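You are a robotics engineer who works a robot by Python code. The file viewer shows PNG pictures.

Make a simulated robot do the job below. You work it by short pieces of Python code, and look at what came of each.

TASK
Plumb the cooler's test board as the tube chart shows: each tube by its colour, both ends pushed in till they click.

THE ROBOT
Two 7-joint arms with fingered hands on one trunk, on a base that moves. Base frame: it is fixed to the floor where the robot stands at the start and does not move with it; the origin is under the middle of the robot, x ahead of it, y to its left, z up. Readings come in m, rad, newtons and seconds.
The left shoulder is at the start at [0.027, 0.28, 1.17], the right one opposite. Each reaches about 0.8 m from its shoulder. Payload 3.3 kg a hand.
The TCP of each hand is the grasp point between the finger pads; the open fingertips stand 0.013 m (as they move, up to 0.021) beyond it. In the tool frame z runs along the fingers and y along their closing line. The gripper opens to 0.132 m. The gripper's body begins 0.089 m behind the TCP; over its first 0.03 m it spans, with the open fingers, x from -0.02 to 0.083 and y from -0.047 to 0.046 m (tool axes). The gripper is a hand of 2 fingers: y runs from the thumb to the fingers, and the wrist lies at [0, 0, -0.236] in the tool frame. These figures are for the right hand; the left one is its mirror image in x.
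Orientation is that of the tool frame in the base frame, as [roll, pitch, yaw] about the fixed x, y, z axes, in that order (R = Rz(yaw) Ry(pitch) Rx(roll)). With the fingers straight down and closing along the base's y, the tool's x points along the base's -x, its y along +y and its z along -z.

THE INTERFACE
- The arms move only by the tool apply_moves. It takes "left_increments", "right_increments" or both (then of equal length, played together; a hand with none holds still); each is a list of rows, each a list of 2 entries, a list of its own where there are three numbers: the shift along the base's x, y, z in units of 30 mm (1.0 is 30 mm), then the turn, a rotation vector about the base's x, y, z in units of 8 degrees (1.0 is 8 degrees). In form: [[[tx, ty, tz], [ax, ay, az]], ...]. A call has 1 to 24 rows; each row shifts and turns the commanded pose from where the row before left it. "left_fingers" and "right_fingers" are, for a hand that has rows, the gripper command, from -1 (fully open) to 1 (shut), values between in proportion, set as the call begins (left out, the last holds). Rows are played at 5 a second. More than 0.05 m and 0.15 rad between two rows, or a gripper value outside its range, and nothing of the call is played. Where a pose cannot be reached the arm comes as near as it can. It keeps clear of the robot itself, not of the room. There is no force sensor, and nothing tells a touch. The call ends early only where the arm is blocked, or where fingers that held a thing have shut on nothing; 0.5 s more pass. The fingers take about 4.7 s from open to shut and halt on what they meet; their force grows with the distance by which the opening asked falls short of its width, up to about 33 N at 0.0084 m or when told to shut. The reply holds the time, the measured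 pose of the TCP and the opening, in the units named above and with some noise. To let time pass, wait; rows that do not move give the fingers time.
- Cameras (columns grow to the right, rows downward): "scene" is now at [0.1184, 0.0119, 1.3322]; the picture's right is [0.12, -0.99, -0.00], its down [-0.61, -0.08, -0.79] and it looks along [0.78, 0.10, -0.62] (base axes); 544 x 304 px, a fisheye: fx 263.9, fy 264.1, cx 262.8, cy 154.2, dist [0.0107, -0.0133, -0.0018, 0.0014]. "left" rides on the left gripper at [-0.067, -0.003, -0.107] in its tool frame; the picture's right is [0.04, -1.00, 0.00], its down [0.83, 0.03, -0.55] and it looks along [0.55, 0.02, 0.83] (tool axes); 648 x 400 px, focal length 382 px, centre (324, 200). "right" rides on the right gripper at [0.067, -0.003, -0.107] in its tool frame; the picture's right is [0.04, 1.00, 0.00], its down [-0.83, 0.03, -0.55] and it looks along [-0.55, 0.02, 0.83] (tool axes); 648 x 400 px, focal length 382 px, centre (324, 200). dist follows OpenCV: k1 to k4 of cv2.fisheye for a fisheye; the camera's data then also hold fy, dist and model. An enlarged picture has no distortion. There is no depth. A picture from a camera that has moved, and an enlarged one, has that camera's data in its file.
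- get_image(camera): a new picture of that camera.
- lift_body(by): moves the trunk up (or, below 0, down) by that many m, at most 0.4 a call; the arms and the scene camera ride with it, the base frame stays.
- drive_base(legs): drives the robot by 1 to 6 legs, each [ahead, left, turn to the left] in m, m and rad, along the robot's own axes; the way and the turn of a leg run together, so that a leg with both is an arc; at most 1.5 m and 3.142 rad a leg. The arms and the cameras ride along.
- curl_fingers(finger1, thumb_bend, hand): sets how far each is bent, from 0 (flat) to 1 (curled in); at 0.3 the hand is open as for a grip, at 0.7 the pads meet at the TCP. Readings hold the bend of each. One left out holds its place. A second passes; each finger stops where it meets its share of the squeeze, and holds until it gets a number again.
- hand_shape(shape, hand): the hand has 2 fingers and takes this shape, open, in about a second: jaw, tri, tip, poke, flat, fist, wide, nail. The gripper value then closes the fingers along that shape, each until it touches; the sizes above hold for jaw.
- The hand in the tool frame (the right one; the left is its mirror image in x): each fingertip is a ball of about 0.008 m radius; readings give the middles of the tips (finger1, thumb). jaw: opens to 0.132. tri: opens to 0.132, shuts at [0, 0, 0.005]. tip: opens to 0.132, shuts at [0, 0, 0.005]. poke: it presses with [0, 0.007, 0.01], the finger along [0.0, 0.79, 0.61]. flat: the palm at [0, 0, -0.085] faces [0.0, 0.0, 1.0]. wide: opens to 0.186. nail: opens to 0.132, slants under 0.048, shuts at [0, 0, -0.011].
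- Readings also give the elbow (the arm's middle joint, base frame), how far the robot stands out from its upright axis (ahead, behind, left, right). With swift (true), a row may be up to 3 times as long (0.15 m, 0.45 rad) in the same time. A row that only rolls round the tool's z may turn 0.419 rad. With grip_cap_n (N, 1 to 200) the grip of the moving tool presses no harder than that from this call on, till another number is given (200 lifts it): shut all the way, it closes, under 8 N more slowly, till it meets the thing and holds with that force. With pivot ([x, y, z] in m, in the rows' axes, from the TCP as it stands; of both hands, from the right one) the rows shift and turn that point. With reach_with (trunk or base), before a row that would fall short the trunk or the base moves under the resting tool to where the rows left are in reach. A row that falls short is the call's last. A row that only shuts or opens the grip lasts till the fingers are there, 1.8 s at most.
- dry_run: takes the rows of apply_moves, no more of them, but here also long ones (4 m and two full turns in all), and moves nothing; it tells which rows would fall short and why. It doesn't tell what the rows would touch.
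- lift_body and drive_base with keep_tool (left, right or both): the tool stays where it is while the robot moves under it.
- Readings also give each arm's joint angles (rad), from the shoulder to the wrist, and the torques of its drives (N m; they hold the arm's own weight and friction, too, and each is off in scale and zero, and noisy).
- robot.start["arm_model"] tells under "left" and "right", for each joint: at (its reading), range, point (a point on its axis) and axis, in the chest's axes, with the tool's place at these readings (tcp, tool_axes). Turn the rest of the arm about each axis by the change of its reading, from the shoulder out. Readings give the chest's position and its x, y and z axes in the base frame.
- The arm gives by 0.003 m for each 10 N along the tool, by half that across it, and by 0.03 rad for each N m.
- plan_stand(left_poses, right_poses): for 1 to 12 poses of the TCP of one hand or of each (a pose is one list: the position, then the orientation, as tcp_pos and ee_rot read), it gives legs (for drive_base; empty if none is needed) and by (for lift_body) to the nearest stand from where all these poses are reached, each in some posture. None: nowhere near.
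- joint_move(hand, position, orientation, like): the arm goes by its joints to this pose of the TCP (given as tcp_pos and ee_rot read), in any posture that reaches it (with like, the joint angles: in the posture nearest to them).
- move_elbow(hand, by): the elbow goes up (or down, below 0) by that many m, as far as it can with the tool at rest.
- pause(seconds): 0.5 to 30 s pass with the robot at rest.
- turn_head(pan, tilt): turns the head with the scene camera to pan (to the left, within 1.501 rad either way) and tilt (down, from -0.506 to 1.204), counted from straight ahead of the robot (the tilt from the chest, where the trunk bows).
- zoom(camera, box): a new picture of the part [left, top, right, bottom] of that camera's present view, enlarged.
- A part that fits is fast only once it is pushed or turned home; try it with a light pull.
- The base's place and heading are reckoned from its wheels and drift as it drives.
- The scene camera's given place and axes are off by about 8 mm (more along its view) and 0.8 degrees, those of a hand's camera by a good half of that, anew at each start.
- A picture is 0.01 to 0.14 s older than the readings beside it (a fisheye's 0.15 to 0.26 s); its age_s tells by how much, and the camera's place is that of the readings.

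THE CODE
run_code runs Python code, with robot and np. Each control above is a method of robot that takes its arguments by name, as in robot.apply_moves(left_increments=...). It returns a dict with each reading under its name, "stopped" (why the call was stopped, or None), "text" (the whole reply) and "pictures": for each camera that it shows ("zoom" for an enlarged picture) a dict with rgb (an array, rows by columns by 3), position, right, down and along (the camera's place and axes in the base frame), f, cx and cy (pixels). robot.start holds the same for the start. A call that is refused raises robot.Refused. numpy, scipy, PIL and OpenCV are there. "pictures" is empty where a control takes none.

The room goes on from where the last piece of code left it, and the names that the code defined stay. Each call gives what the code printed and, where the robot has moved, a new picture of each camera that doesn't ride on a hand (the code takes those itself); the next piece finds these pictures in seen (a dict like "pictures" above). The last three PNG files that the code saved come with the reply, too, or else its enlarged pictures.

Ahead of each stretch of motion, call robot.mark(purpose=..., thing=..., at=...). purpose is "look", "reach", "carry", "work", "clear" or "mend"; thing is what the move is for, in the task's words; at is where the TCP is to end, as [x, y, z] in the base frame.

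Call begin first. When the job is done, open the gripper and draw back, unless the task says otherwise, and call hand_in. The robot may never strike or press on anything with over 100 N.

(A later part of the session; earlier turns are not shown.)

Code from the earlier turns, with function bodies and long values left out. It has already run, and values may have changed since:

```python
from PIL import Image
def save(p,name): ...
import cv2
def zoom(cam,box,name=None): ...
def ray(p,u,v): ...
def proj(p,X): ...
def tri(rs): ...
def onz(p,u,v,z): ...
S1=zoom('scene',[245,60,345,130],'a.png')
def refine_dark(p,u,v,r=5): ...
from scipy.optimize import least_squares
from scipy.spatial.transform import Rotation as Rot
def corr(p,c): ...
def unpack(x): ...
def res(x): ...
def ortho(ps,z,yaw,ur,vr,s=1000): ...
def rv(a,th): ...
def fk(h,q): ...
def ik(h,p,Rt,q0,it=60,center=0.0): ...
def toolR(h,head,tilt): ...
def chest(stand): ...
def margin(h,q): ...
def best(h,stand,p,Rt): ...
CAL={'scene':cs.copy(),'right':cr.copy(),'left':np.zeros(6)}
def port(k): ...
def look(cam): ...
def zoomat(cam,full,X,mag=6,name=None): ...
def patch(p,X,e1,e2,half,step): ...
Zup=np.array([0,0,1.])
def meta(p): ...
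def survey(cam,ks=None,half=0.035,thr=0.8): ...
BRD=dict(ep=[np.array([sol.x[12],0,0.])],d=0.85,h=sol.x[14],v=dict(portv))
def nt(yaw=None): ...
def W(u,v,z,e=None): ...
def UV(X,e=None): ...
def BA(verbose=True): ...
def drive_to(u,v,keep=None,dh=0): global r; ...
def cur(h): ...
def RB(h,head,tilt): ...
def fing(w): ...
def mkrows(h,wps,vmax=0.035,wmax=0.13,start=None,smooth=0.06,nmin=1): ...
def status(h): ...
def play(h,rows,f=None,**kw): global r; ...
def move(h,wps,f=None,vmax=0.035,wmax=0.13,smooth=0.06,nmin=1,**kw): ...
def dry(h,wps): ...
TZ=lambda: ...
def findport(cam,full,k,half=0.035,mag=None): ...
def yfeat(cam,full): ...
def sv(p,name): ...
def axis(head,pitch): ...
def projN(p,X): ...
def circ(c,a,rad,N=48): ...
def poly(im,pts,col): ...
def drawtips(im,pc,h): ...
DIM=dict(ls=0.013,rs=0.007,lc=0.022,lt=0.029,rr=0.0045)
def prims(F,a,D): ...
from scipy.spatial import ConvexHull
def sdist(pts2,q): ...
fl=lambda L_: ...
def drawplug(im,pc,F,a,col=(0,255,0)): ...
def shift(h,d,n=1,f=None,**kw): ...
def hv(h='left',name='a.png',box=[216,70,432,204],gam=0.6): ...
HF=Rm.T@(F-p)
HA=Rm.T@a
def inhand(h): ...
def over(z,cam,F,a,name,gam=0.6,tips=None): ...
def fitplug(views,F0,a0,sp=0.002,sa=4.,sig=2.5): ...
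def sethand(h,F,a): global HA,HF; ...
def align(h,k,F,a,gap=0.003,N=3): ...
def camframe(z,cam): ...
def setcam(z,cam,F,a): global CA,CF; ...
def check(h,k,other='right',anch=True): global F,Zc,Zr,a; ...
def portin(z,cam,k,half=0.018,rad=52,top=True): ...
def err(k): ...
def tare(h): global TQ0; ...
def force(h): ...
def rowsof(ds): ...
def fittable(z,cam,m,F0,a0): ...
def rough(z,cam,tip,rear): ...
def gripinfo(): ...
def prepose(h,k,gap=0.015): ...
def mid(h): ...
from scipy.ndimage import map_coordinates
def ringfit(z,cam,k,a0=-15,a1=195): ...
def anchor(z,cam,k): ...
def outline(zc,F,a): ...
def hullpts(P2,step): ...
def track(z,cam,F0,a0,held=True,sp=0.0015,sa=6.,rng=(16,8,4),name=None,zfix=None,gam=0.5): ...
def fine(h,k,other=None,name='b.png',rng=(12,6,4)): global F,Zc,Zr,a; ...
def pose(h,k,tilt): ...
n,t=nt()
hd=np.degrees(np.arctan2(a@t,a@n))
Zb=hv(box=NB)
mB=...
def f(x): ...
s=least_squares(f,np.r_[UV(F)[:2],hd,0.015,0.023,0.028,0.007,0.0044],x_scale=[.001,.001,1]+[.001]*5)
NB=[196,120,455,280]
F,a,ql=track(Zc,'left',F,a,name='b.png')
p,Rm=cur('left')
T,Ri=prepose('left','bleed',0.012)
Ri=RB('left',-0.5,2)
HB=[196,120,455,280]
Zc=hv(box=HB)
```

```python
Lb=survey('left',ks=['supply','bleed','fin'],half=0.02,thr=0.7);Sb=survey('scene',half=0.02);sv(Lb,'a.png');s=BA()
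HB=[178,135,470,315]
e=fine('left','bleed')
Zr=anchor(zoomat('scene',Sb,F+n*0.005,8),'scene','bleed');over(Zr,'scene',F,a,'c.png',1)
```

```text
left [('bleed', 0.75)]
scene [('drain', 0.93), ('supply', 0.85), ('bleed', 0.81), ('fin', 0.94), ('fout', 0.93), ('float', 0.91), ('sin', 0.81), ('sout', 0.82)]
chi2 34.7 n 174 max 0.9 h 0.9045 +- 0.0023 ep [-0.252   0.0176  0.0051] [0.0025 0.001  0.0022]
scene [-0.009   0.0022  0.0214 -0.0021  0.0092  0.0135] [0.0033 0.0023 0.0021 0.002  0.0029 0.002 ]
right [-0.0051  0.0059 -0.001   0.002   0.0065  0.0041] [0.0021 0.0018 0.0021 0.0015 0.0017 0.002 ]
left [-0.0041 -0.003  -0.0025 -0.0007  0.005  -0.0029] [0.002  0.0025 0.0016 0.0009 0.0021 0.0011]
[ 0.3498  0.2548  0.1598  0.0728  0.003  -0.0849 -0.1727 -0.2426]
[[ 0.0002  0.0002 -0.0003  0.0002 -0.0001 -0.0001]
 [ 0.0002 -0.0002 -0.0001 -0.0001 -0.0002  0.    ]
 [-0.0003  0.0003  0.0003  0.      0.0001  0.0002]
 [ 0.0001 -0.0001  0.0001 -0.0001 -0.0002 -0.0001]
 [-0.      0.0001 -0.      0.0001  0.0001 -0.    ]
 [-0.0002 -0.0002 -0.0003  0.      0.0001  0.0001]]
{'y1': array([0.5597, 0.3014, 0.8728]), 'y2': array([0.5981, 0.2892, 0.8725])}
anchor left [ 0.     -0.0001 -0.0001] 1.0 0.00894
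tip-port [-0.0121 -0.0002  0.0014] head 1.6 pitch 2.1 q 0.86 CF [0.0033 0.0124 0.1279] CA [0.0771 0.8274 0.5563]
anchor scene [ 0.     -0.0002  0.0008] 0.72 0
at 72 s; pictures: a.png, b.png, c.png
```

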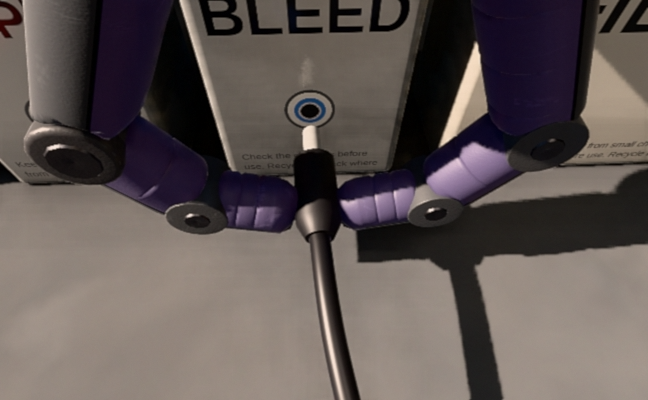

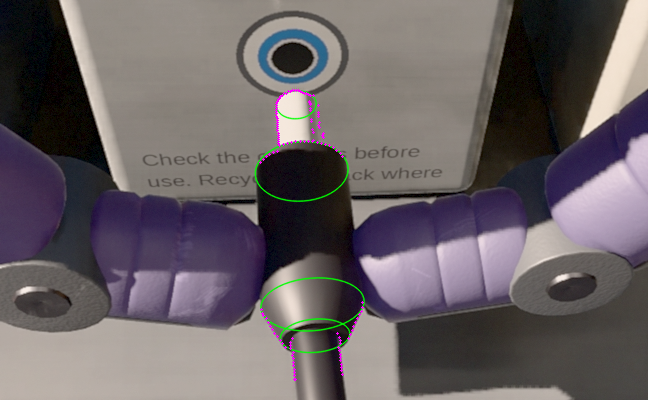

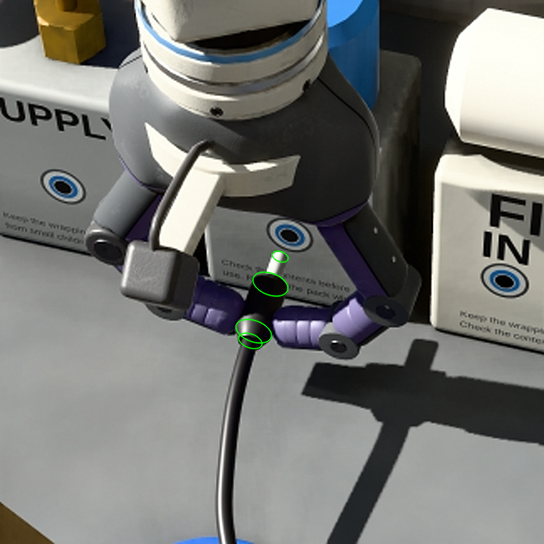

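```python
def mirror(X):
    n,t=nt();return X-2*n*((X-port('fin'))@n)
def mirview(h,k,name='a.png'):
    z=anchor(zoomat(h,look(h),port(k)+Zup*0.003-n*0.002,3.5),h,k);o,B=camframe(z,h);F_,a_=o+B@CF,B@CA;zc=corr(z,CAL[h])
    g=z['rgb'].astype(float);q=projN(zc,port(k)+Zup*0.014+t*0.008).astype(int);m=g[q[1]-4:q[1]+4,q[0]-4:q[0]+4].mean((0,1))
    v=np.clip(128+(g/m-1)*500,0,255).astype(np.uint8);v2=v.copy()
    for P_ in(prims(F_,a_,DIM)['stub'],np.array([mirror(x) for x in prims(F_,a_,DIM)['stub']]),prims(F_,a_,DIM)['sleeve'],np.array([mirror(x) for x in circ(F_,a_,0.00318)])):
        q=projN(zc,P_);poly(v2,q[ConvexHull(q).vertices],(0,255,0))
    Image.fromarray(np.hstack([v[::-1,::-1][:,150:500],v2[::-1,::-1][:,150:500]])).save(name)
mirview('left','bleed')
```

```text
anchor left [-0.     -0.0001 -0.0001] 1.0 0.00895
at 72 s; pictures: a.png
```

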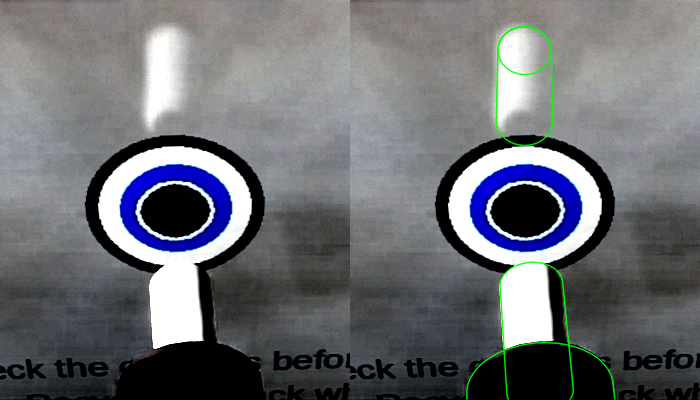

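```python
S1c=corr(S1,CAL['scene']);e0=BRD['ep'][0]
o,d=ray(S1c,372,287);n0,t0_=nt(e0[0]);X=o+d*((W(0.852,0,0,e0)-o)@n0)/(d@n0);print('block top',UV(X,e0),'cap front',UV(onz(S1c,372,279.5,X[2]),e0))
def align(h,k,F,a,gap=0.003,N=3,pitch=0.7,**kw):
    n,t=nt();p,Rm=cur(h);a1=axis(0,pitch);w=np.cross(a,a1);dR=Rot.from_rotvec(w).as_matrix()
    T=port(k)-n*gap-a1*DIM['ls']-dR@(F-p)
    return play(h,[[((T-p)/0.03/N).tolist(),(w/np.radians(8)/N).tolist()]]*N,**kw)
align('left','bleed',F,a,0.003,f=1.0,grip_cap_n=15);e=fine('left','bleed');mirview('left','bleed')
```

```text
block top [0.852  0.1592 0.9502] cap front [0.8621 0.1614 0.9502]
t 73.3 stopped None left uvz [0.8134 0.1582 0.8921] head -1.8 tilt 0.5 roll 0.1 gap 0.0075 q [1.321, 1.114, -2.098, 1.44, -0.805, -0.028, 0.991] tq [9.23, 1.32, 2.5, -0.89, 0.05, -0.14, -0.04] tips [[0.0005, 0.01, -0.0113], [0.0003, -0.0136, -0.0107]] chest [0.2573, -0.1068, 1.3894]
anchor left [ 0.      0.001  -0.0001] 0.92 0.009
tip-port [-0.0037  0.0006  0.0008] head 0.4 pitch 1.7 q 0.88 CF [0.0033 0.0126 0.1279] CA [0.0794 0.8393 0.5378]
anchor left [-0.     0.001 -0.   ] 0.94 0.009
at 74 s; pictures: scene, b.png, a.png
```

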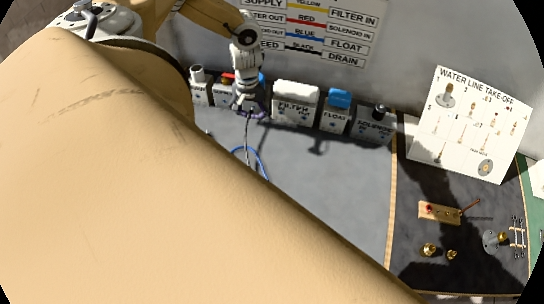

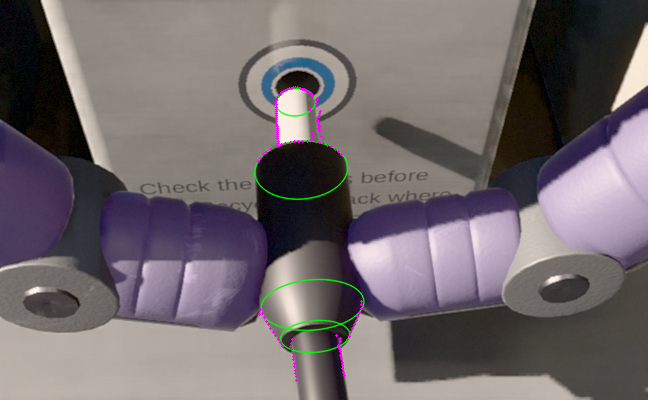

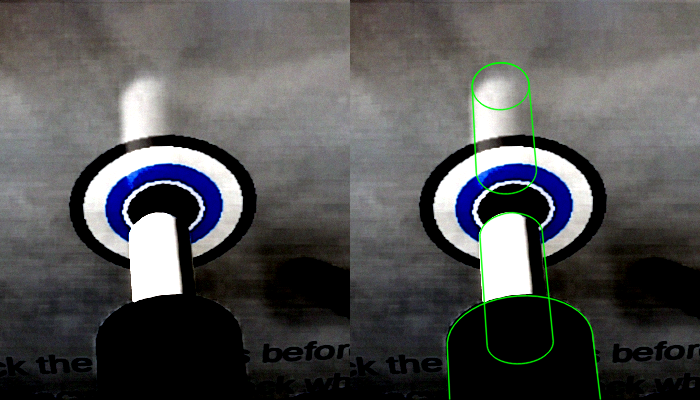

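```python
def anchor(z,cam,k,verbose=True):
    q=dict(z);o=corr(z,CAL[cam])['position']
    if np.linalg.norm(z['position']-port(k))<0.35:
        X,rad,sc=ringfit(z,cam,k,-35,215);X=o+(X-o)*(1+0.9*(0.00894/rad-1));e=port(k)-X
    else:
        (X,sc),rad=portin(z,cam,k),0;d=(X-o)/np.linalg.norm(X-o);e=port(k)-X;e=e-d*(d@e)
    if verbose:print('anchor',cam,UV(X)-UV(port(k)),round(sc,2),round(rad,5))
    if sc>=0.3:q['position']=z['position']+e
    return q
def shadowview(h,k,name='c.png'):
    n,t=nt();zc=corr(Zc,CAL[h]);pt=patch(zc,port(k)-t*0.010,-t,-Zup,0.025,0.0001);g=cv2.GaussianBlur(pt.astype(np.float32).mean(2),(0,0),2);cs_=[]
    v=(255*np.clip(pt/np.percentile(pt,75)*0.75,0,1)).astype(np.uint8)
    for x in range(260,440,6):
        yc=int(250+(x-150)*0.6);lo=max(0,yc-75);col=np.gradient(g[lo:yc+75,x])
        sc_=[(-col[i]+col[i+w],i+w/2,min(-col[i],col[i+w])) for w in range(70,82) for i in range(len(col)-w)]
        if not sc_:continue
        b=max(sc_)
        if b[2]>0.5:cs_.append((x,lo+b[1]));cv2.circle(v,(x,int(lo+b[1])),1,(255,0,0),-1)
    if len(cs_)>4:
        c=np.array(cs_);pf=np.polyfit(c[:,0]-150,c[:,1]-250,1);print('shadow slope',pf[0].round(3),'z at v=0',(-pf[1]*0.1).round(2),'mm; mean',((c.mean(0)-[150,250])*0.1).round(2),len(c))
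    cv2.drawMarker(v,(150,250),(0,255,0));Image.fromarray(v).save(name)
e=fine('left','bleed');mirview('left','bleed');shadowview('left','bleed')
```

```text
anchor left [-0.0006  0.001   0.0005] 0.96 0.009
tip-port [-0.0031  0.0006  0.0003] head 0.4 pitch 1.9 q 0.93 CF [0.0034 0.0126 0.1279] CA [0.0799 0.8412 0.5348]
anchor left [-0.0007  0.001   0.0006] 0.95 0.00901
shadow slope 0.723 z at v=0 0.13 mm; mean [20.85 14.95] 26
at 74 s; pictures: b.png, a.png, c.png
```

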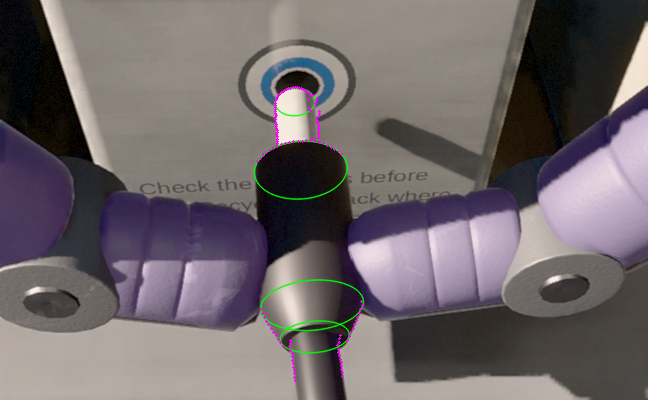

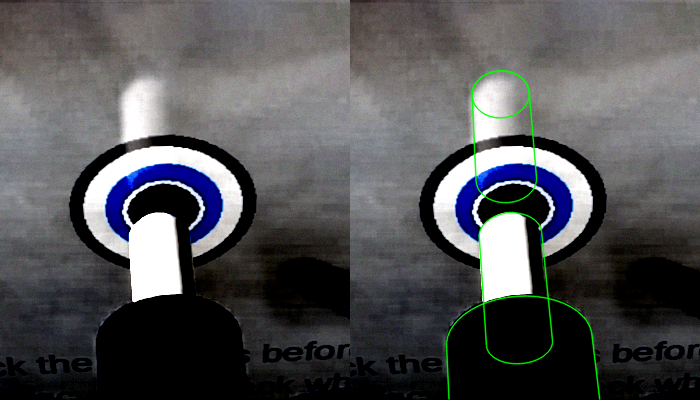

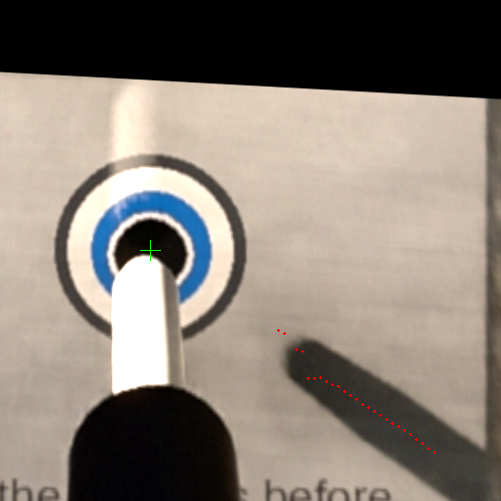

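```python
CF=CF*(1+1.6/128)
robot.mark(purpose='work',thing='black tube end into BLEED',at=(cur('left')[0]+n*0.017).tolist())
tare('left');play('left',rowsof([-t*0.0006+Zup*0.0009+n*0.0005,n*0.002,n*0.0025]));force('left');e=fine('left','bleed');sv(Zc,'a.png');shadowview('left','bleed')
```

```text
t 74.6 stopped None left uvz [0.8182 0.1599 0.8924] head -1.8 tilt 0.4 roll 0.1 gap 0.0074 q [1.323, 1.107, -2.096, 1.415, -0.806, -0.012, 0.981] tq [10.58, 1.87, 2.95, -2.44, 0.44, -0.8, -0.07] tips [[0.0005, 0.01, -0.0113], [0.0003, -0.0136, -0.0107]] chest [0.2579, -0.1066, 1.3882]
force u,v,z [3.2 0.6 0.6]
anchor left [-0.0002  0.0014  0.    ] 0.95 0.00896
tip-port [0.002  0.0011 0.0002] head -0.1 pitch 4.3 q 0.88 CF [0.0031 0.0129 0.1294] CA [0.071  0.8648 0.497 ]
shadow slope 0.716 z at v=0 0.92 mm; mean [19.7  13.17] 30
at 75 s; pictures: scene, b.png, a.png, c.png
```

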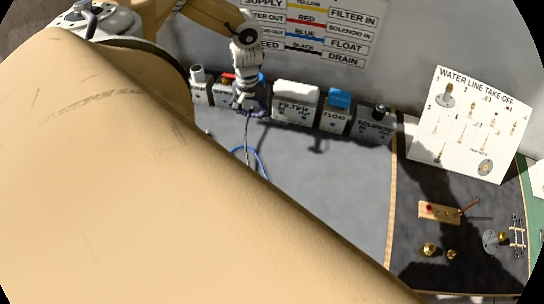

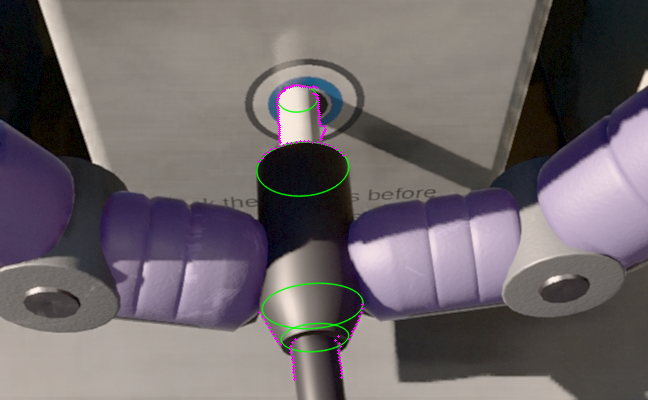

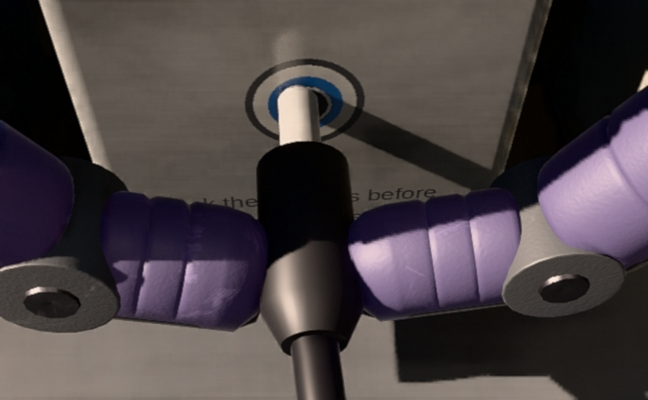

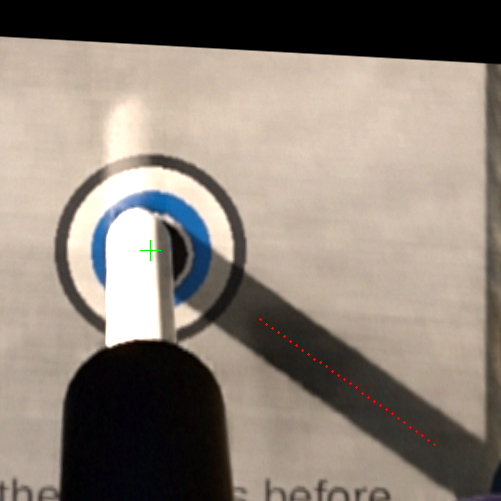

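```python
CF=CF/(1+1.5/128)
play('left',rowsof([-n*0.0018-t*0.0004-Zup*0.0004,-t*0.0007-Zup*0.0008]));force('left');e=fine('left','bleed');shadowview('left','bleed')
```

```text
t 75.6 stopped None left uvz [0.8165 0.1585 0.8908] head -1.8 tilt 0.5 roll 0.1 gap 0.0073 q [1.319, 1.105, -2.094, 1.419, -0.805, -0.019, 0.986] tq [9.75, 1.94, 2.52, -0.59, -0.02, -0.17, 0.01] tips [[0.0005, 0.01, -0.0113], [0.0003, -0.0136, -0.0107]] chest [0.2587, -0.1062, 1.389]
force u,v,z [-0.2  0.3  1.9]
anchor left [ 0.0001 -0.0006 -0.0002] 0.96 0.00893
tip-port [ 0.0004 -0.0004 -0.0005] head 0.3 pitch 1.2 q 0.97 CF [0.0034 0.0125 0.1279] CA [0.0781 0.8347 0.5451]
shadow slope 0.708 z at v=0 -0.04 mm; mean [19.7  13.99] 30
at 76 s; pictures: scene, b.png, c.png
```

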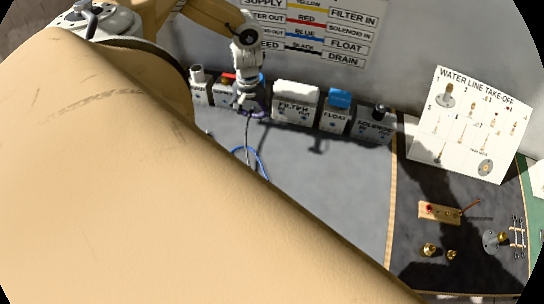

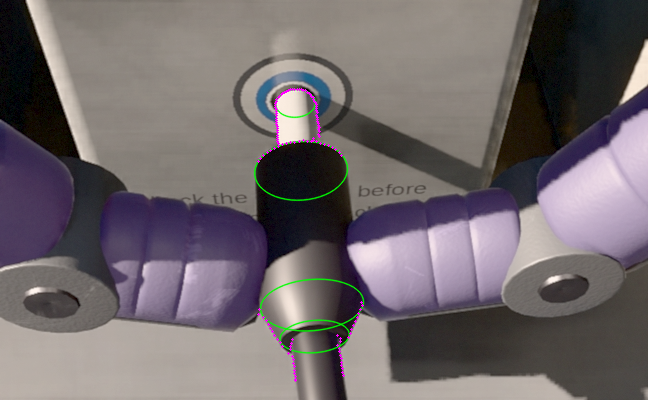

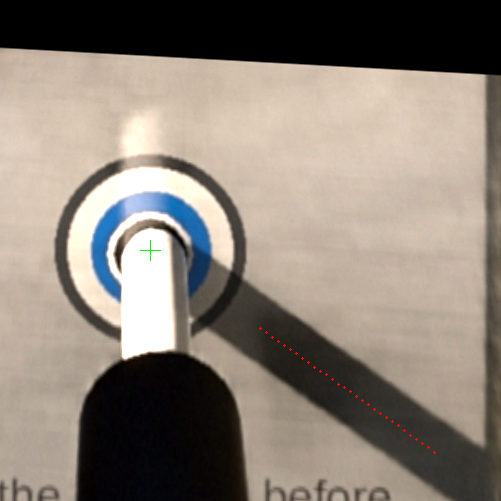

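```python
play('left',rowsof([n*0.0015,n*0.0015,n*0.002]));force('left');e=fine('left','bleed');sv(Zc,'a.png')
```

```text
t 76.7 stopped None left uvz [0.8215 0.1581 0.8906] head -1.8 tilt 0.5 roll 0.0 gap 0.0073 q [1.318, 1.096, -2.093, 1.398, -0.808, -0.005, 0.979] tq [10.33, 1.42, 3.25, -1.34, 0.4, -0.34, -0.02] tips [[0.0005, 0.01, -0.0113], [0.0003, -0.0136, -0.0107]] chest [0.2588, -0.1057, 1.3874]
force u,v,z [ 1.3 -0.5  1.7]
anchor left [0.0003 0.0003 0.    ] 0.96 0.00891
tip-port [ 0.0036 -0.0001 -0.0018] head 0.8 pitch -3.2 q 0.92 CF [0.0036 0.012  0.1278] CA [0.0866 0.7914 0.6051]
at 77 s; pictures: scene, b.png, a.png
```

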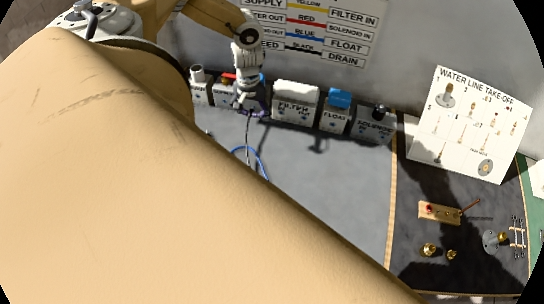

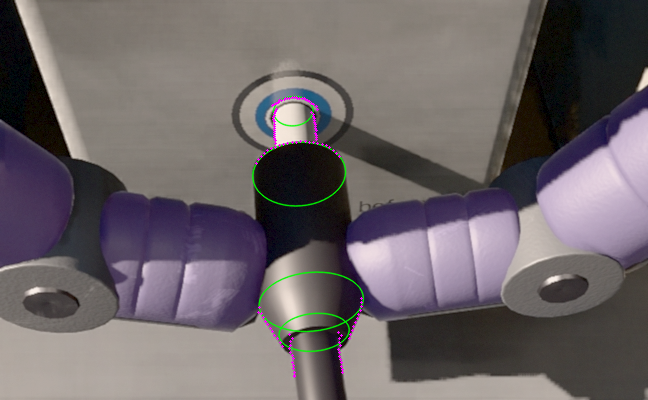

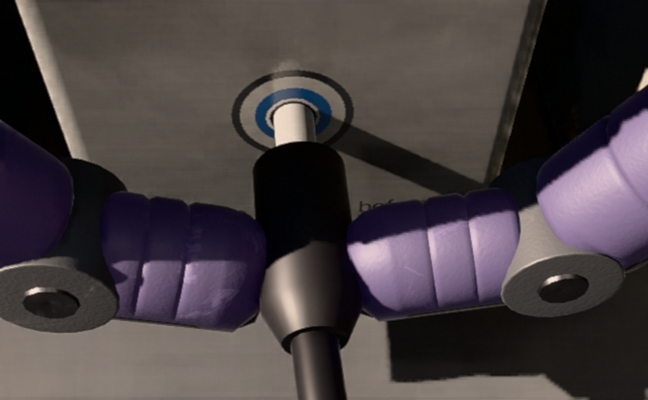

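```python
def depth(h,k,name='a.png'):
    z=anchor(zoom(h,HB),h,k,False);sv({'rgb':(255*(z['rgb']/255.)**0.6).astype(np.uint8)},name);o,B=camframe(z,h);print('sleeve front - port (if no slip)',UV(o+B@CF)-UV(port(k)))
play('left',rowsof([n*0.003]*4),f=1.0,grip_cap_n=25);force('left');depth('left','bleed')
```

```text
t 78.0 stopped None left uvz [0.8306 0.1585 0.8904] head -1.9 tilt 0.4 roll 0.1 gap 0.0071 q [1.312, 1.072, -2.093, 1.328, -0.808, 0.037, 0.949] tq [12.94, 2.67, 3.38, -3.81, 0.98, -1.57, -0.04] tips [[-0.0005, 0.0101, -0.0123], [-0.0004, -0.0141, -0.0117]] chest [0.2564, -0.1057, 1.3881]
force u,v,z [6.9 1.1 3. ]
sleeve front - port (if no slip) [-0.0012  0.0007 -0.0019]
at 78 s; pictures: scene, a.png
```

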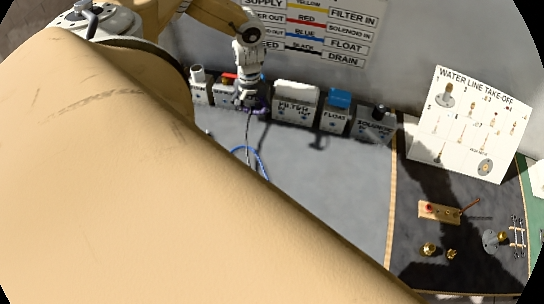

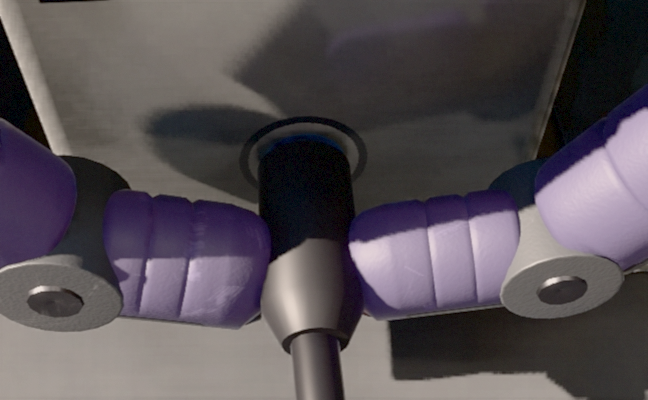

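```python
play('left',rowsof([n*0.0025]*2));force('left');depth('left','bleed');hv(name='b.png',box=[280,215,388,282],gam=0.45)
```

```text
t 78.8 stopped None left uvz [0.8333 0.1582 0.8907] head -2.1 tilt 0.5 roll -0.2 gap 0.0071 q [1.312, 1.063, -2.091, 1.312, -0.812, 0.042, 0.944] tq [15.19, 2.4, 4.5, -4.55, 1.85, -2.19, -0.02] tips [[-0.0005, 0.0101, -0.0123], [-0.0004, -0.0141, -0.0117]] chest [0.2545, -0.1053, 1.3885]
force u,v,z [10.5  0.1  4. ]
sleeve front - port (if no slip) [ 0.0008  0.0005 -0.0014]
at 79 s; pictures: scene, a.png, b.png
```

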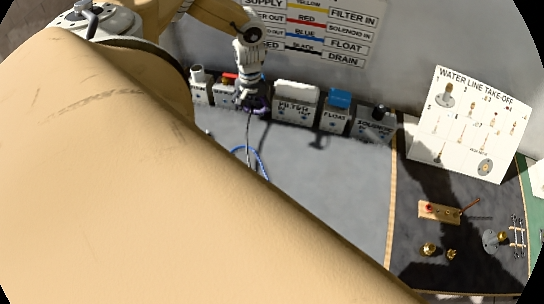

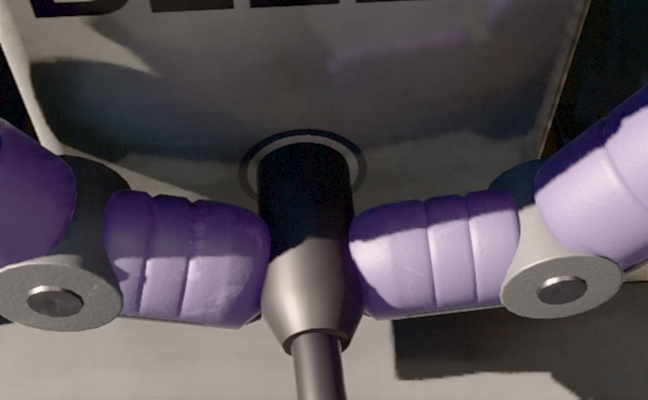

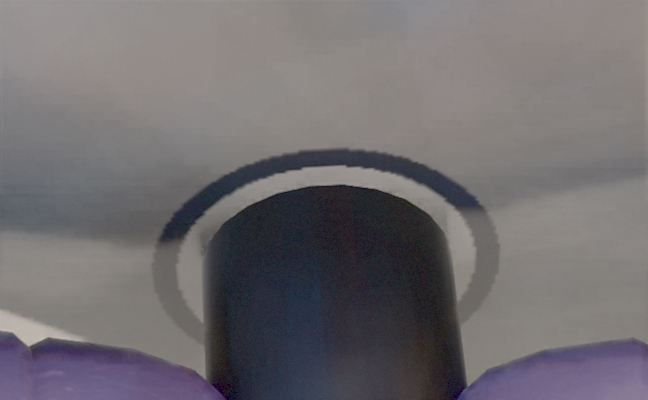

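```python
play('left',rowsof([-n*0.0033]*3));force('left');depth('left','bleed');hv(name='b.png',box=[280,215,388,282],gam=0.45)
```

```text
t 79.6 stopped None left uvz [0.8319 0.1583 0.8899] head -1.9 tilt 0.8 roll 0.0 gap 0.0071 q [1.314, 1.08, -2.086, 1.351, -0.81, 0.014, 0.956] tq [9.08, 1.27, 2.18, 0.95, -0.55, 0.74, 0.01] tips [[-0.0005, 0.0101, -0.0123], [-0.0004, -0.0141, -0.0117]] chest [0.2593, -0.1058, 1.3885]
force u,v,z [-4.4 -0.4  3.8]
sleeve front - port (if no slip) [-0.0002  0.0003 -0.0014]
at 80 s; pictures: scene, a.png, b.png
```

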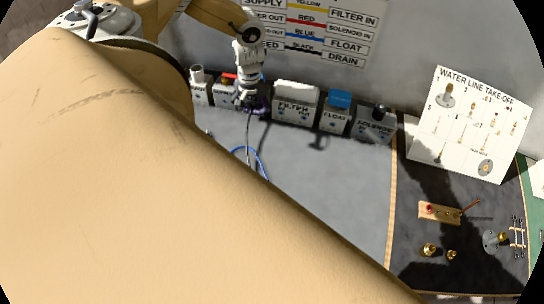

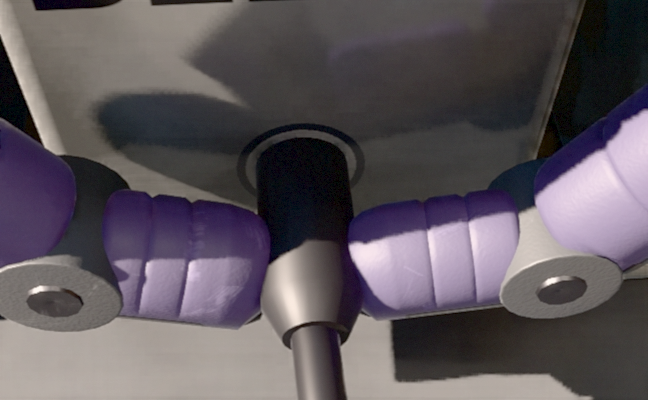

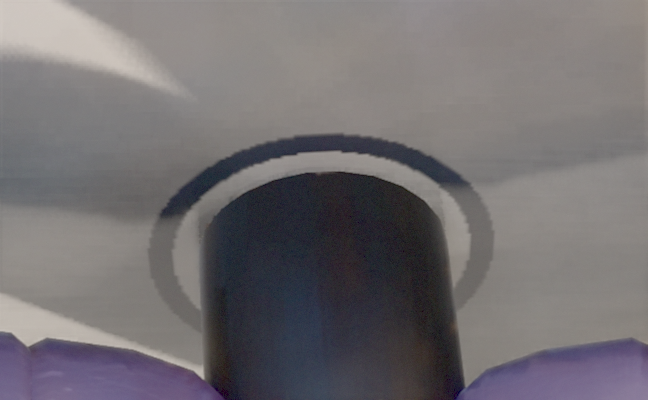

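```python
def letgo(h='left'):
    n,t=nt();play(h,rowsof([n*0.0015,n*0.001,n*0,n*0]),f=fing(0.028))
robot.mark(purpose='clear',thing='black tube',at=(cur('left')[0]-n*0.02+Zup*0.04).tolist())
letgo();hv(name='c.png',box=HB)
robot.mark(purpose='reach',thing='black tube',at=W(0.745,0.265,0.86).tolist())
p,Rm=cur('left')
move('left',[(p-n*0.012+Zup*0.035,Rm),(W(0.735,0.255,0.935),RB('left',18,0))],vmax=0.02)
Lb=survey('left',ks=['drain','supply'],half=0.02,thr=0.7);sv(Lb,'a.png');Sb=look('scene');zoomat('scene',Sb,port('bleed'),5,'b.png')
```

```text
t 80.7 stopped None left uvz [0.8324 0.1572 0.8904] head -2.0 tilt 0.7 roll -0.1 gap 0.0269 q [1.314, 1.077, -2.086, 1.344, -0.813, 0.019, 0.955] tq [9.97, 1.39, 2.51, -0.71, -0.05, -0.08, -0.01] tips [[0.0002, 0.0221, -0.0116], [-0.0008, -0.0226, -0.0111]] chest [0.258, -0.1066, 1.3879]
t 83.1 stopped None left uvz [0.7329 0.2546 0.9366] head 18.0 tilt 0.2 roll 0.2 gap 0.0274 q [1.328, 1.59, -2.033, 1.88, -0.883, -0.197, 1.206] tq [3.95, 1.26, 2.68, -0.03, -0.07, 0.05, -0.05] tips [[0.0002, 0.0221, -0.0116], [-0.0001, -0.0221, -0.0107]] chest [0.2587, -0.1042, 1.3883]
left [('drain', 0.91), ('supply', 0.85)]
at 83 s; pictures: scene, c.png, a.png, b.png
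```

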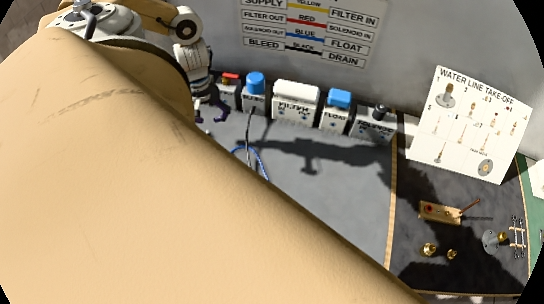

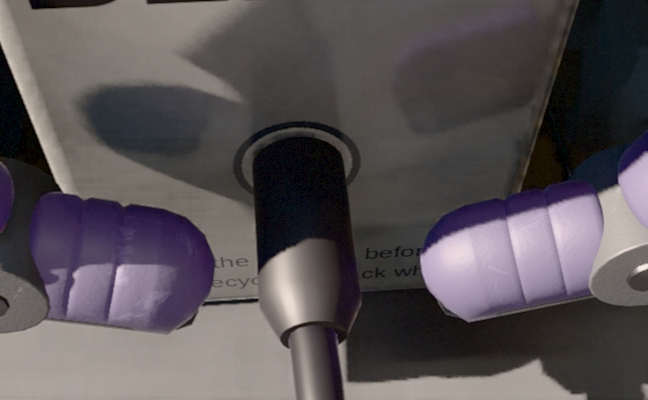

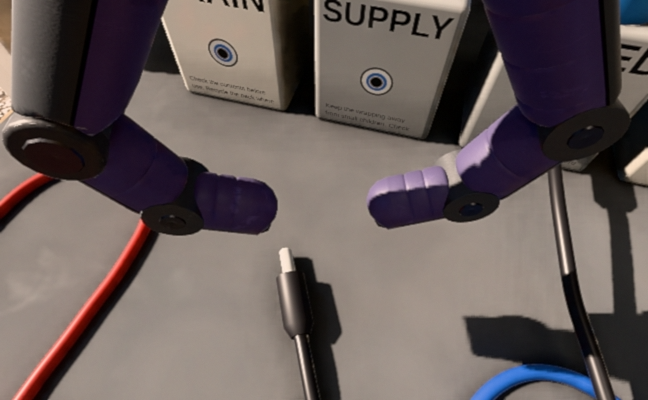

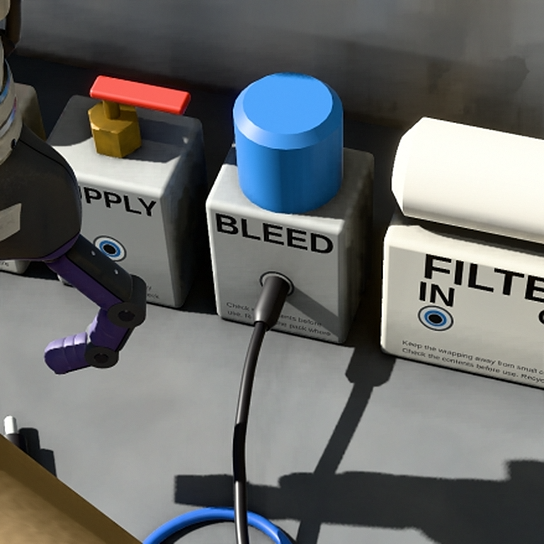

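```python
s=BA(False);n,t=nt()
def headof(a):
    n,t=nt();return np.degrees(np.arctan2(a@t,a@n))
def locate(full,tip,rear,cam='left',dz=0):
    F,a=rough(full,cam,tip,rear);d=np.linalg.norm(F-full['position'])
    z=zoomat(cam,full,F-a*0.008,float(np.clip(d/0.062,2,6)));F,a,ql=track(z,cam,F,a,held=False,sp=0.004,zfix=TZ()+0.007+dz,name='c.png',rng=(20,10,4));print('plug',UV(F),headof(a).round(1),np.degrees(a[2]).round(1),round(ql,2));return F,a
ZG=-0.0055
def descend(F,a,h='left',dz=0,tilt=0):
    Rg=RB(h,headof(a),tilt);G=F-a*0.0165;G[2]=TZ()+ZG+dz
    rows=mkrows(h,[(G+Zup*0.03,Rg),(G+Zup*0.004,Rg)],0.016,0.11)+rowsof([-Zup*0.003,-Zup*0.001]);tare(h);play(h,rows);force(h)
    z=zoom(h,HB);F,a,ql=track(z,h,F,a,held=False,sp=0.003,zfix=F[2],name='b.png');sethand(h,F,a);print('in tool',HF,HA,round(ql,2));return F,a
def pinch(F,a,h='left',fix=None):
    rows=rowsof([fix]) if fix is not None else []
    if rows:play(h,rows)
    play(h,rowsof([np.zeros(3)]),f=1.0,grip_cap_n=5)
    z=zoom(h,HB);F,a,ql=track(z,h,F,a,name='a.png');sethand(h,F,a);setcam(z,h,F,a);print('in tool',HF,HA,round(ql,2),CF,CA);return F,a
F,a=locate(Lb,(284,251),(300,335))
F,a=descend(F,a)
```

```text
chi2 41.2 n 178 max 0.9 h 0.9025 +- 0.0018 ep [-0.2529  0.0168  0.0059] [0.0023 0.0009 0.002 ]
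plug [0.7358 0.2728 0.8694] 27.6 1.3 0.92
t 85.2 stopped None left uvz [0.7221 0.2659 0.8588] head 27.3 tilt -0.4 roll -0.3 gap 0.0297 q [1.091, 1.4, -2.155, 1.667, -0.52, -0.159, 1.351] tq [2.68, 3.05, 0.22, 0.52, -0.08, 0.15, -0.01] tips [[-0.0006, 0.0226, -0.0122], [-0.0007, -0.0226, -0.0117]] chest [0.258, -0.1047, 1.3884]
force u,v,z [-0.9  0.5 -6.3]
in tool [ 0.0159  0.0015 -0.011 ] [ 0.9997 -0.0043 -0.025 ] 0.85
at 85 s; pictures: scene, c.png, b.png
```

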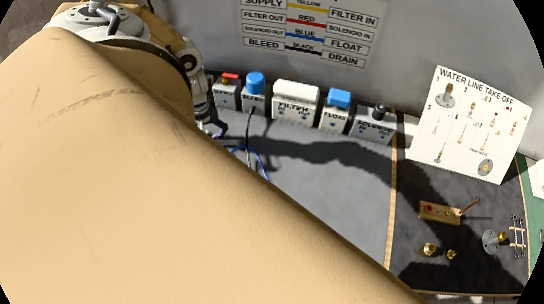

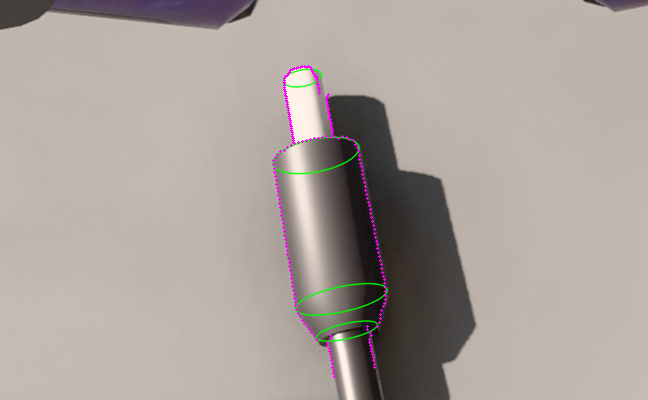

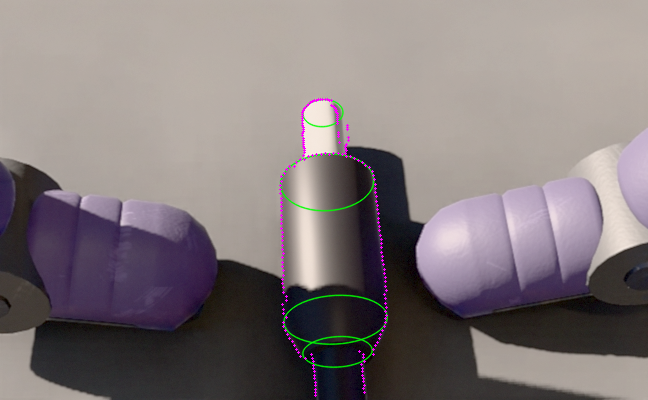

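```python
ZG=-0.004
p,Rm=cur('left');F,a=pinch(F,a,fix=Zup*0.001+Rm[:,1]*0.0015-Rm[:,0]*0.001)
def pre(k,gap=0.008,h='left'):
    Ri=RB(h,0,0.5);n,t=nt();return port(k)-n*(DIM['ls']+gap)-Ri@HF,Ri
robot.mark(purpose='carry',thing='black tube',at=(port('drain')-n*0.018-Zup*0.012).tolist())
p,Rm=cur('left');T,Ri=pre('drain',0.009)
play('left',rowsof([Zup*0.005,Zup*0.008]))
move('left',[(p+Zup*0.035,Rm),(T-n*0.022+Zup*0.002,Ri),(T,Ri)],vmax=0.014,wmax=0.1,f=1.0,grip_cap_n=15)
e=fine('left','drain',rng=(20,8,4));mirview('left','drain')
```

```text
t 85.7 stopped None left uvz [0.7219 0.2667 0.8586] head 27.4 tilt -0.3 roll -0.4 gap 0.0287 q [1.094, 1.4, -2.154, 1.667, -0.527, -0.161, 1.353] tq [3.85, 2.08, 0.8, 1.15, 0.12, 0.42, 0.01] tips [[0.0003, 0.0213, -0.0112], [-0.0007, -0.0226, -0.0117]] chest [0.2578, -0.1045, 1.3884]
t 87.4 stopped None left uvz [0.7229 0.2632 0.8593] head 27.3 tilt -0.3 roll -0.1 gap 0.0122 q [1.093, 1.396, -2.154, 1.667, -0.524, -0.161, 1.354] tq [2.97, 4.37, 0.2, 0.43, -0.34, 0.05, 0.03] tips [[0.0001, 0.0114, -0.0115], [0.0004, -0.0151, -0.0125]] chest [0.2581, -0.1049, 1.3883]
in tool [ 0.0159 -0.002  -0.0101] [ 0.9998 -0.0105 -0.0191] 0.81 [0.0025 0.0113 0.127 ] [0.0541 0.8404 0.5392]
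t 88.3 stopped None left uvz [0.7226 0.2645 0.8717] head 27.2 tilt -0.4 roll -0.2 gap 0.0107 q [1.122, 1.433, -2.133, 1.709, -0.576, -0.171, 1.347] tq [4.88, 4.54, 1.66, -0.19, -0.11, 0.07, -0.05] tips [[0.0002, 0.0119, -0.0114], [0.0004, -0.0151, -0.0125]] chest [0.2584, -0.1044, 1.3883]
t 91.1 stopped None left uvz [0.8089 0.345  0.8894] head 0.2 tilt 0.6 roll 0.3 gap 0.0089 q [1.129, 1.433, -2.08, 1.25, -0.621, 0.197, 0.618] tq [5.32, 5.71, 1.55, -1.77, -0.08, -0.22, 0.0] tips [[0.0003, 0.0118, -0.0122], [-0.0007, -0.0127, -0.0117]] chest [0.2589, -0.1053, 1.3882]
anchor left [-0.0003 -0.0002  0.0008] 1.0 0.00897
tip-port [-0.0101 -0.0014 -0.0005] head 4.0 pitch 4.2 q 0.58 CF [0.0026 0.0115 0.127 ] CA [0.1064 0.8577 0.5031]
anchor left [-0.0002 -0.0002  0.0007] 1.0 0.00895
at 92 s; pictures: scene, b.png, a.png
```

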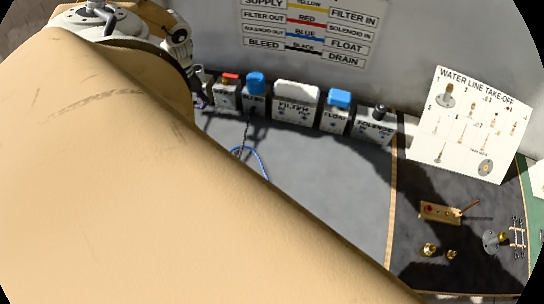

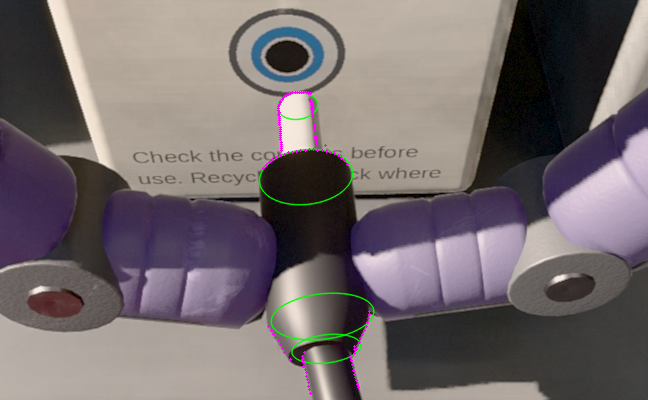

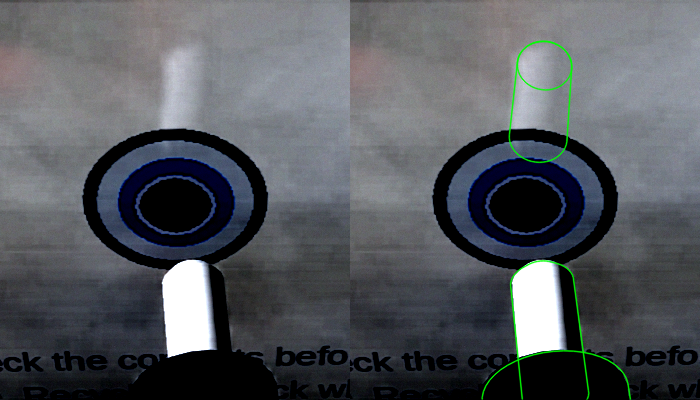

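```python
import inspect
_sd=sdist
def track(z,cam,F0,a0,held=True,sp=0.0015,sa=6.,rng=(16,8,4),name=None,zfix=None,gam=0.5,stub=True):
    n,t=nt();zc=corr(z,CAL[cam]);im=cv2.GaussianBlur((255*(z['rgb']/255.)**gam).astype(np.float32),(0,0),1.2)
    x0=np.r_[UV(F0),np.degrees(np.arctan2(a0@t,a0@n)),np.degrees(np.arcsin(a0[2]))];x=x0.copy();sc=zc['f']/((F0-zc['position'])@zc['along'])/7800
    for R_ in rng:
        F,a=W(*x[:3]),axis(x[3],x[4]);pr=outline(zc,F,a);E={}
        c0=projN(zc,F);ax2=projN(zc,F+a*0.01)-c0;ax2/=np.linalg.norm(ax2);c1=projN(zc,F-a*DIM['lc']);sun=projN(zc,F+t*0.01)-c0;sun/=np.linalg.norm(sun)
        for k,st_ in(('stub',2.5),('sleeve',4),('tube',5))[0 if stub else 1:]:
            q,nn=hullpts(pr[k],st_*sc)
            if k=='stub':ok=(sdist(pr['sleeve'],q)>3*sc)&(nn@sun>-0.5)
            elif k=='tube':ok=np.abs(nn@ax2)<0.25
            else:
                ok=(nn@ax2>-0.75)
                if held:ok&=((q-c0)@ax2>-25*sc)|((q-c1)@ax2<2)
            q,nn=q[ok],nn[ok]
            if len(q)==0:continue
            d=np.arange(-R_*sc-2,R_*sc+2.1,0.5);tt=nn[:,::-1]*[1,-1];prof=0
            for o in(-2,0,2):
                Q=q[:,None]+nn[:,None]*d[None,:,None]+tt[:,None]*o;prof=prof+np.stack([map_coordinates(im[...,c],[Q[...,1],Q[...,0]],order=1,mode='nearest') for c in range(3)],-1)
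            gr=np.gradient(prof,axis=1);g=np.linalg.norm(gr,axis=2)
            if k=='stub':g=np.clip(-gr.sum(2),0,None)
            g=g*np.exp(-0.5*(d/(R_*sc*0.8+1))**2);i=g.argmax(1);E[k]=q+nn*d[i][:,None]
        def f(x):
            pr=outline(zc,W(*x[:3]),axis(x[3],x[4]));o=np.concatenate([sdist(pr[k],E[k]) for k in E])/(1.5*max(sc,0.6));c=R_/4
            o=np.sign(o)*c*np.sqrt(np.log1p((o/c)**2))*0.4
            o=np.r_[o,(x-x0)/np.r_[np.ones(3)*sp,np.ones(2)*sa]]
            if held:o=np.r_[o,(W(*x[:3])-F0)@zc['along']/0.0003]
            if zfix is not None:o=np.r_[o,(x[2]-zfix)/0.0004,x[4]/3]
            return o
        s=least_squares(f,x,x_scale=[.001]*3+[1,1],max_nfev=12);x=s.x
    F,a=W(*x[:3]),axis(x[3],x[4]);N=sum(len(e) for e in E.values());qual=(np.abs(s.fun[:N])<0.45).mean()
    if name:
        v=(255*(z['rgb']/255.)**0.6).astype(np.uint8);drawplug(v,zc,F,a)
        for e in E.values():
            for u_,v_ in e:cv2.circle(v,(int(round(u_)),int(round(v_))),1,(255,0,255),-1)
        (save if cam=='scene' else sv)({'rgb':v},name)
    return F,a,qual
e=fine('left','drain',rng=(16,8,4))
align('left','drain',F,a,0.0025,pitch=2.0);e=fine('left','drain');mirview('left','drain');shadowview('left','drain')
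```

```text
anchor left [-0.0002 -0.0002  0.0008] 1.0 0.00896
tip-port [-0.01   -0.0016 -0.0004] head 3.0 pitch 4.8 q 0.88 CF [0.0027 0.0114 0.127 ] CA [0.0887 0.8643 0.4951]
t 92.6 stopped None left uvz [0.8166 0.3498 0.892 ] head -2.6 tilt -1.8 roll 0.1 gap 0.0088 q [1.145, 1.382, -2.091, 1.136, -0.684, 0.288, 0.534] tq [5.75, 5.5, 1.55, -2.0, -0.09, -0.19, -0.04] tips [[0.0003, 0.0118, -0.0122], [-0.0007, -0.0127, -0.0117]] chest [0.2588, -0.1052, 1.3882]
anchor left [-0.0002 -0.0002  0.001 ] 0.99 0.00896
tip-port [-0.0021  0.0012  0.0017] head 0.3 pitch 2.9 q 0.84 CF [0.0027 0.0116 0.127 ] CA [0.0883 0.8715 0.4824]
anchor left [-0.0001 -0.0002  0.0009] 0.99 0.00895
shadow slope 0.692 z at v=0 0.58 mm; mean [19.7  13.06] 30
at 93 s; pictures: scene, b.png, a.png, c.png
```

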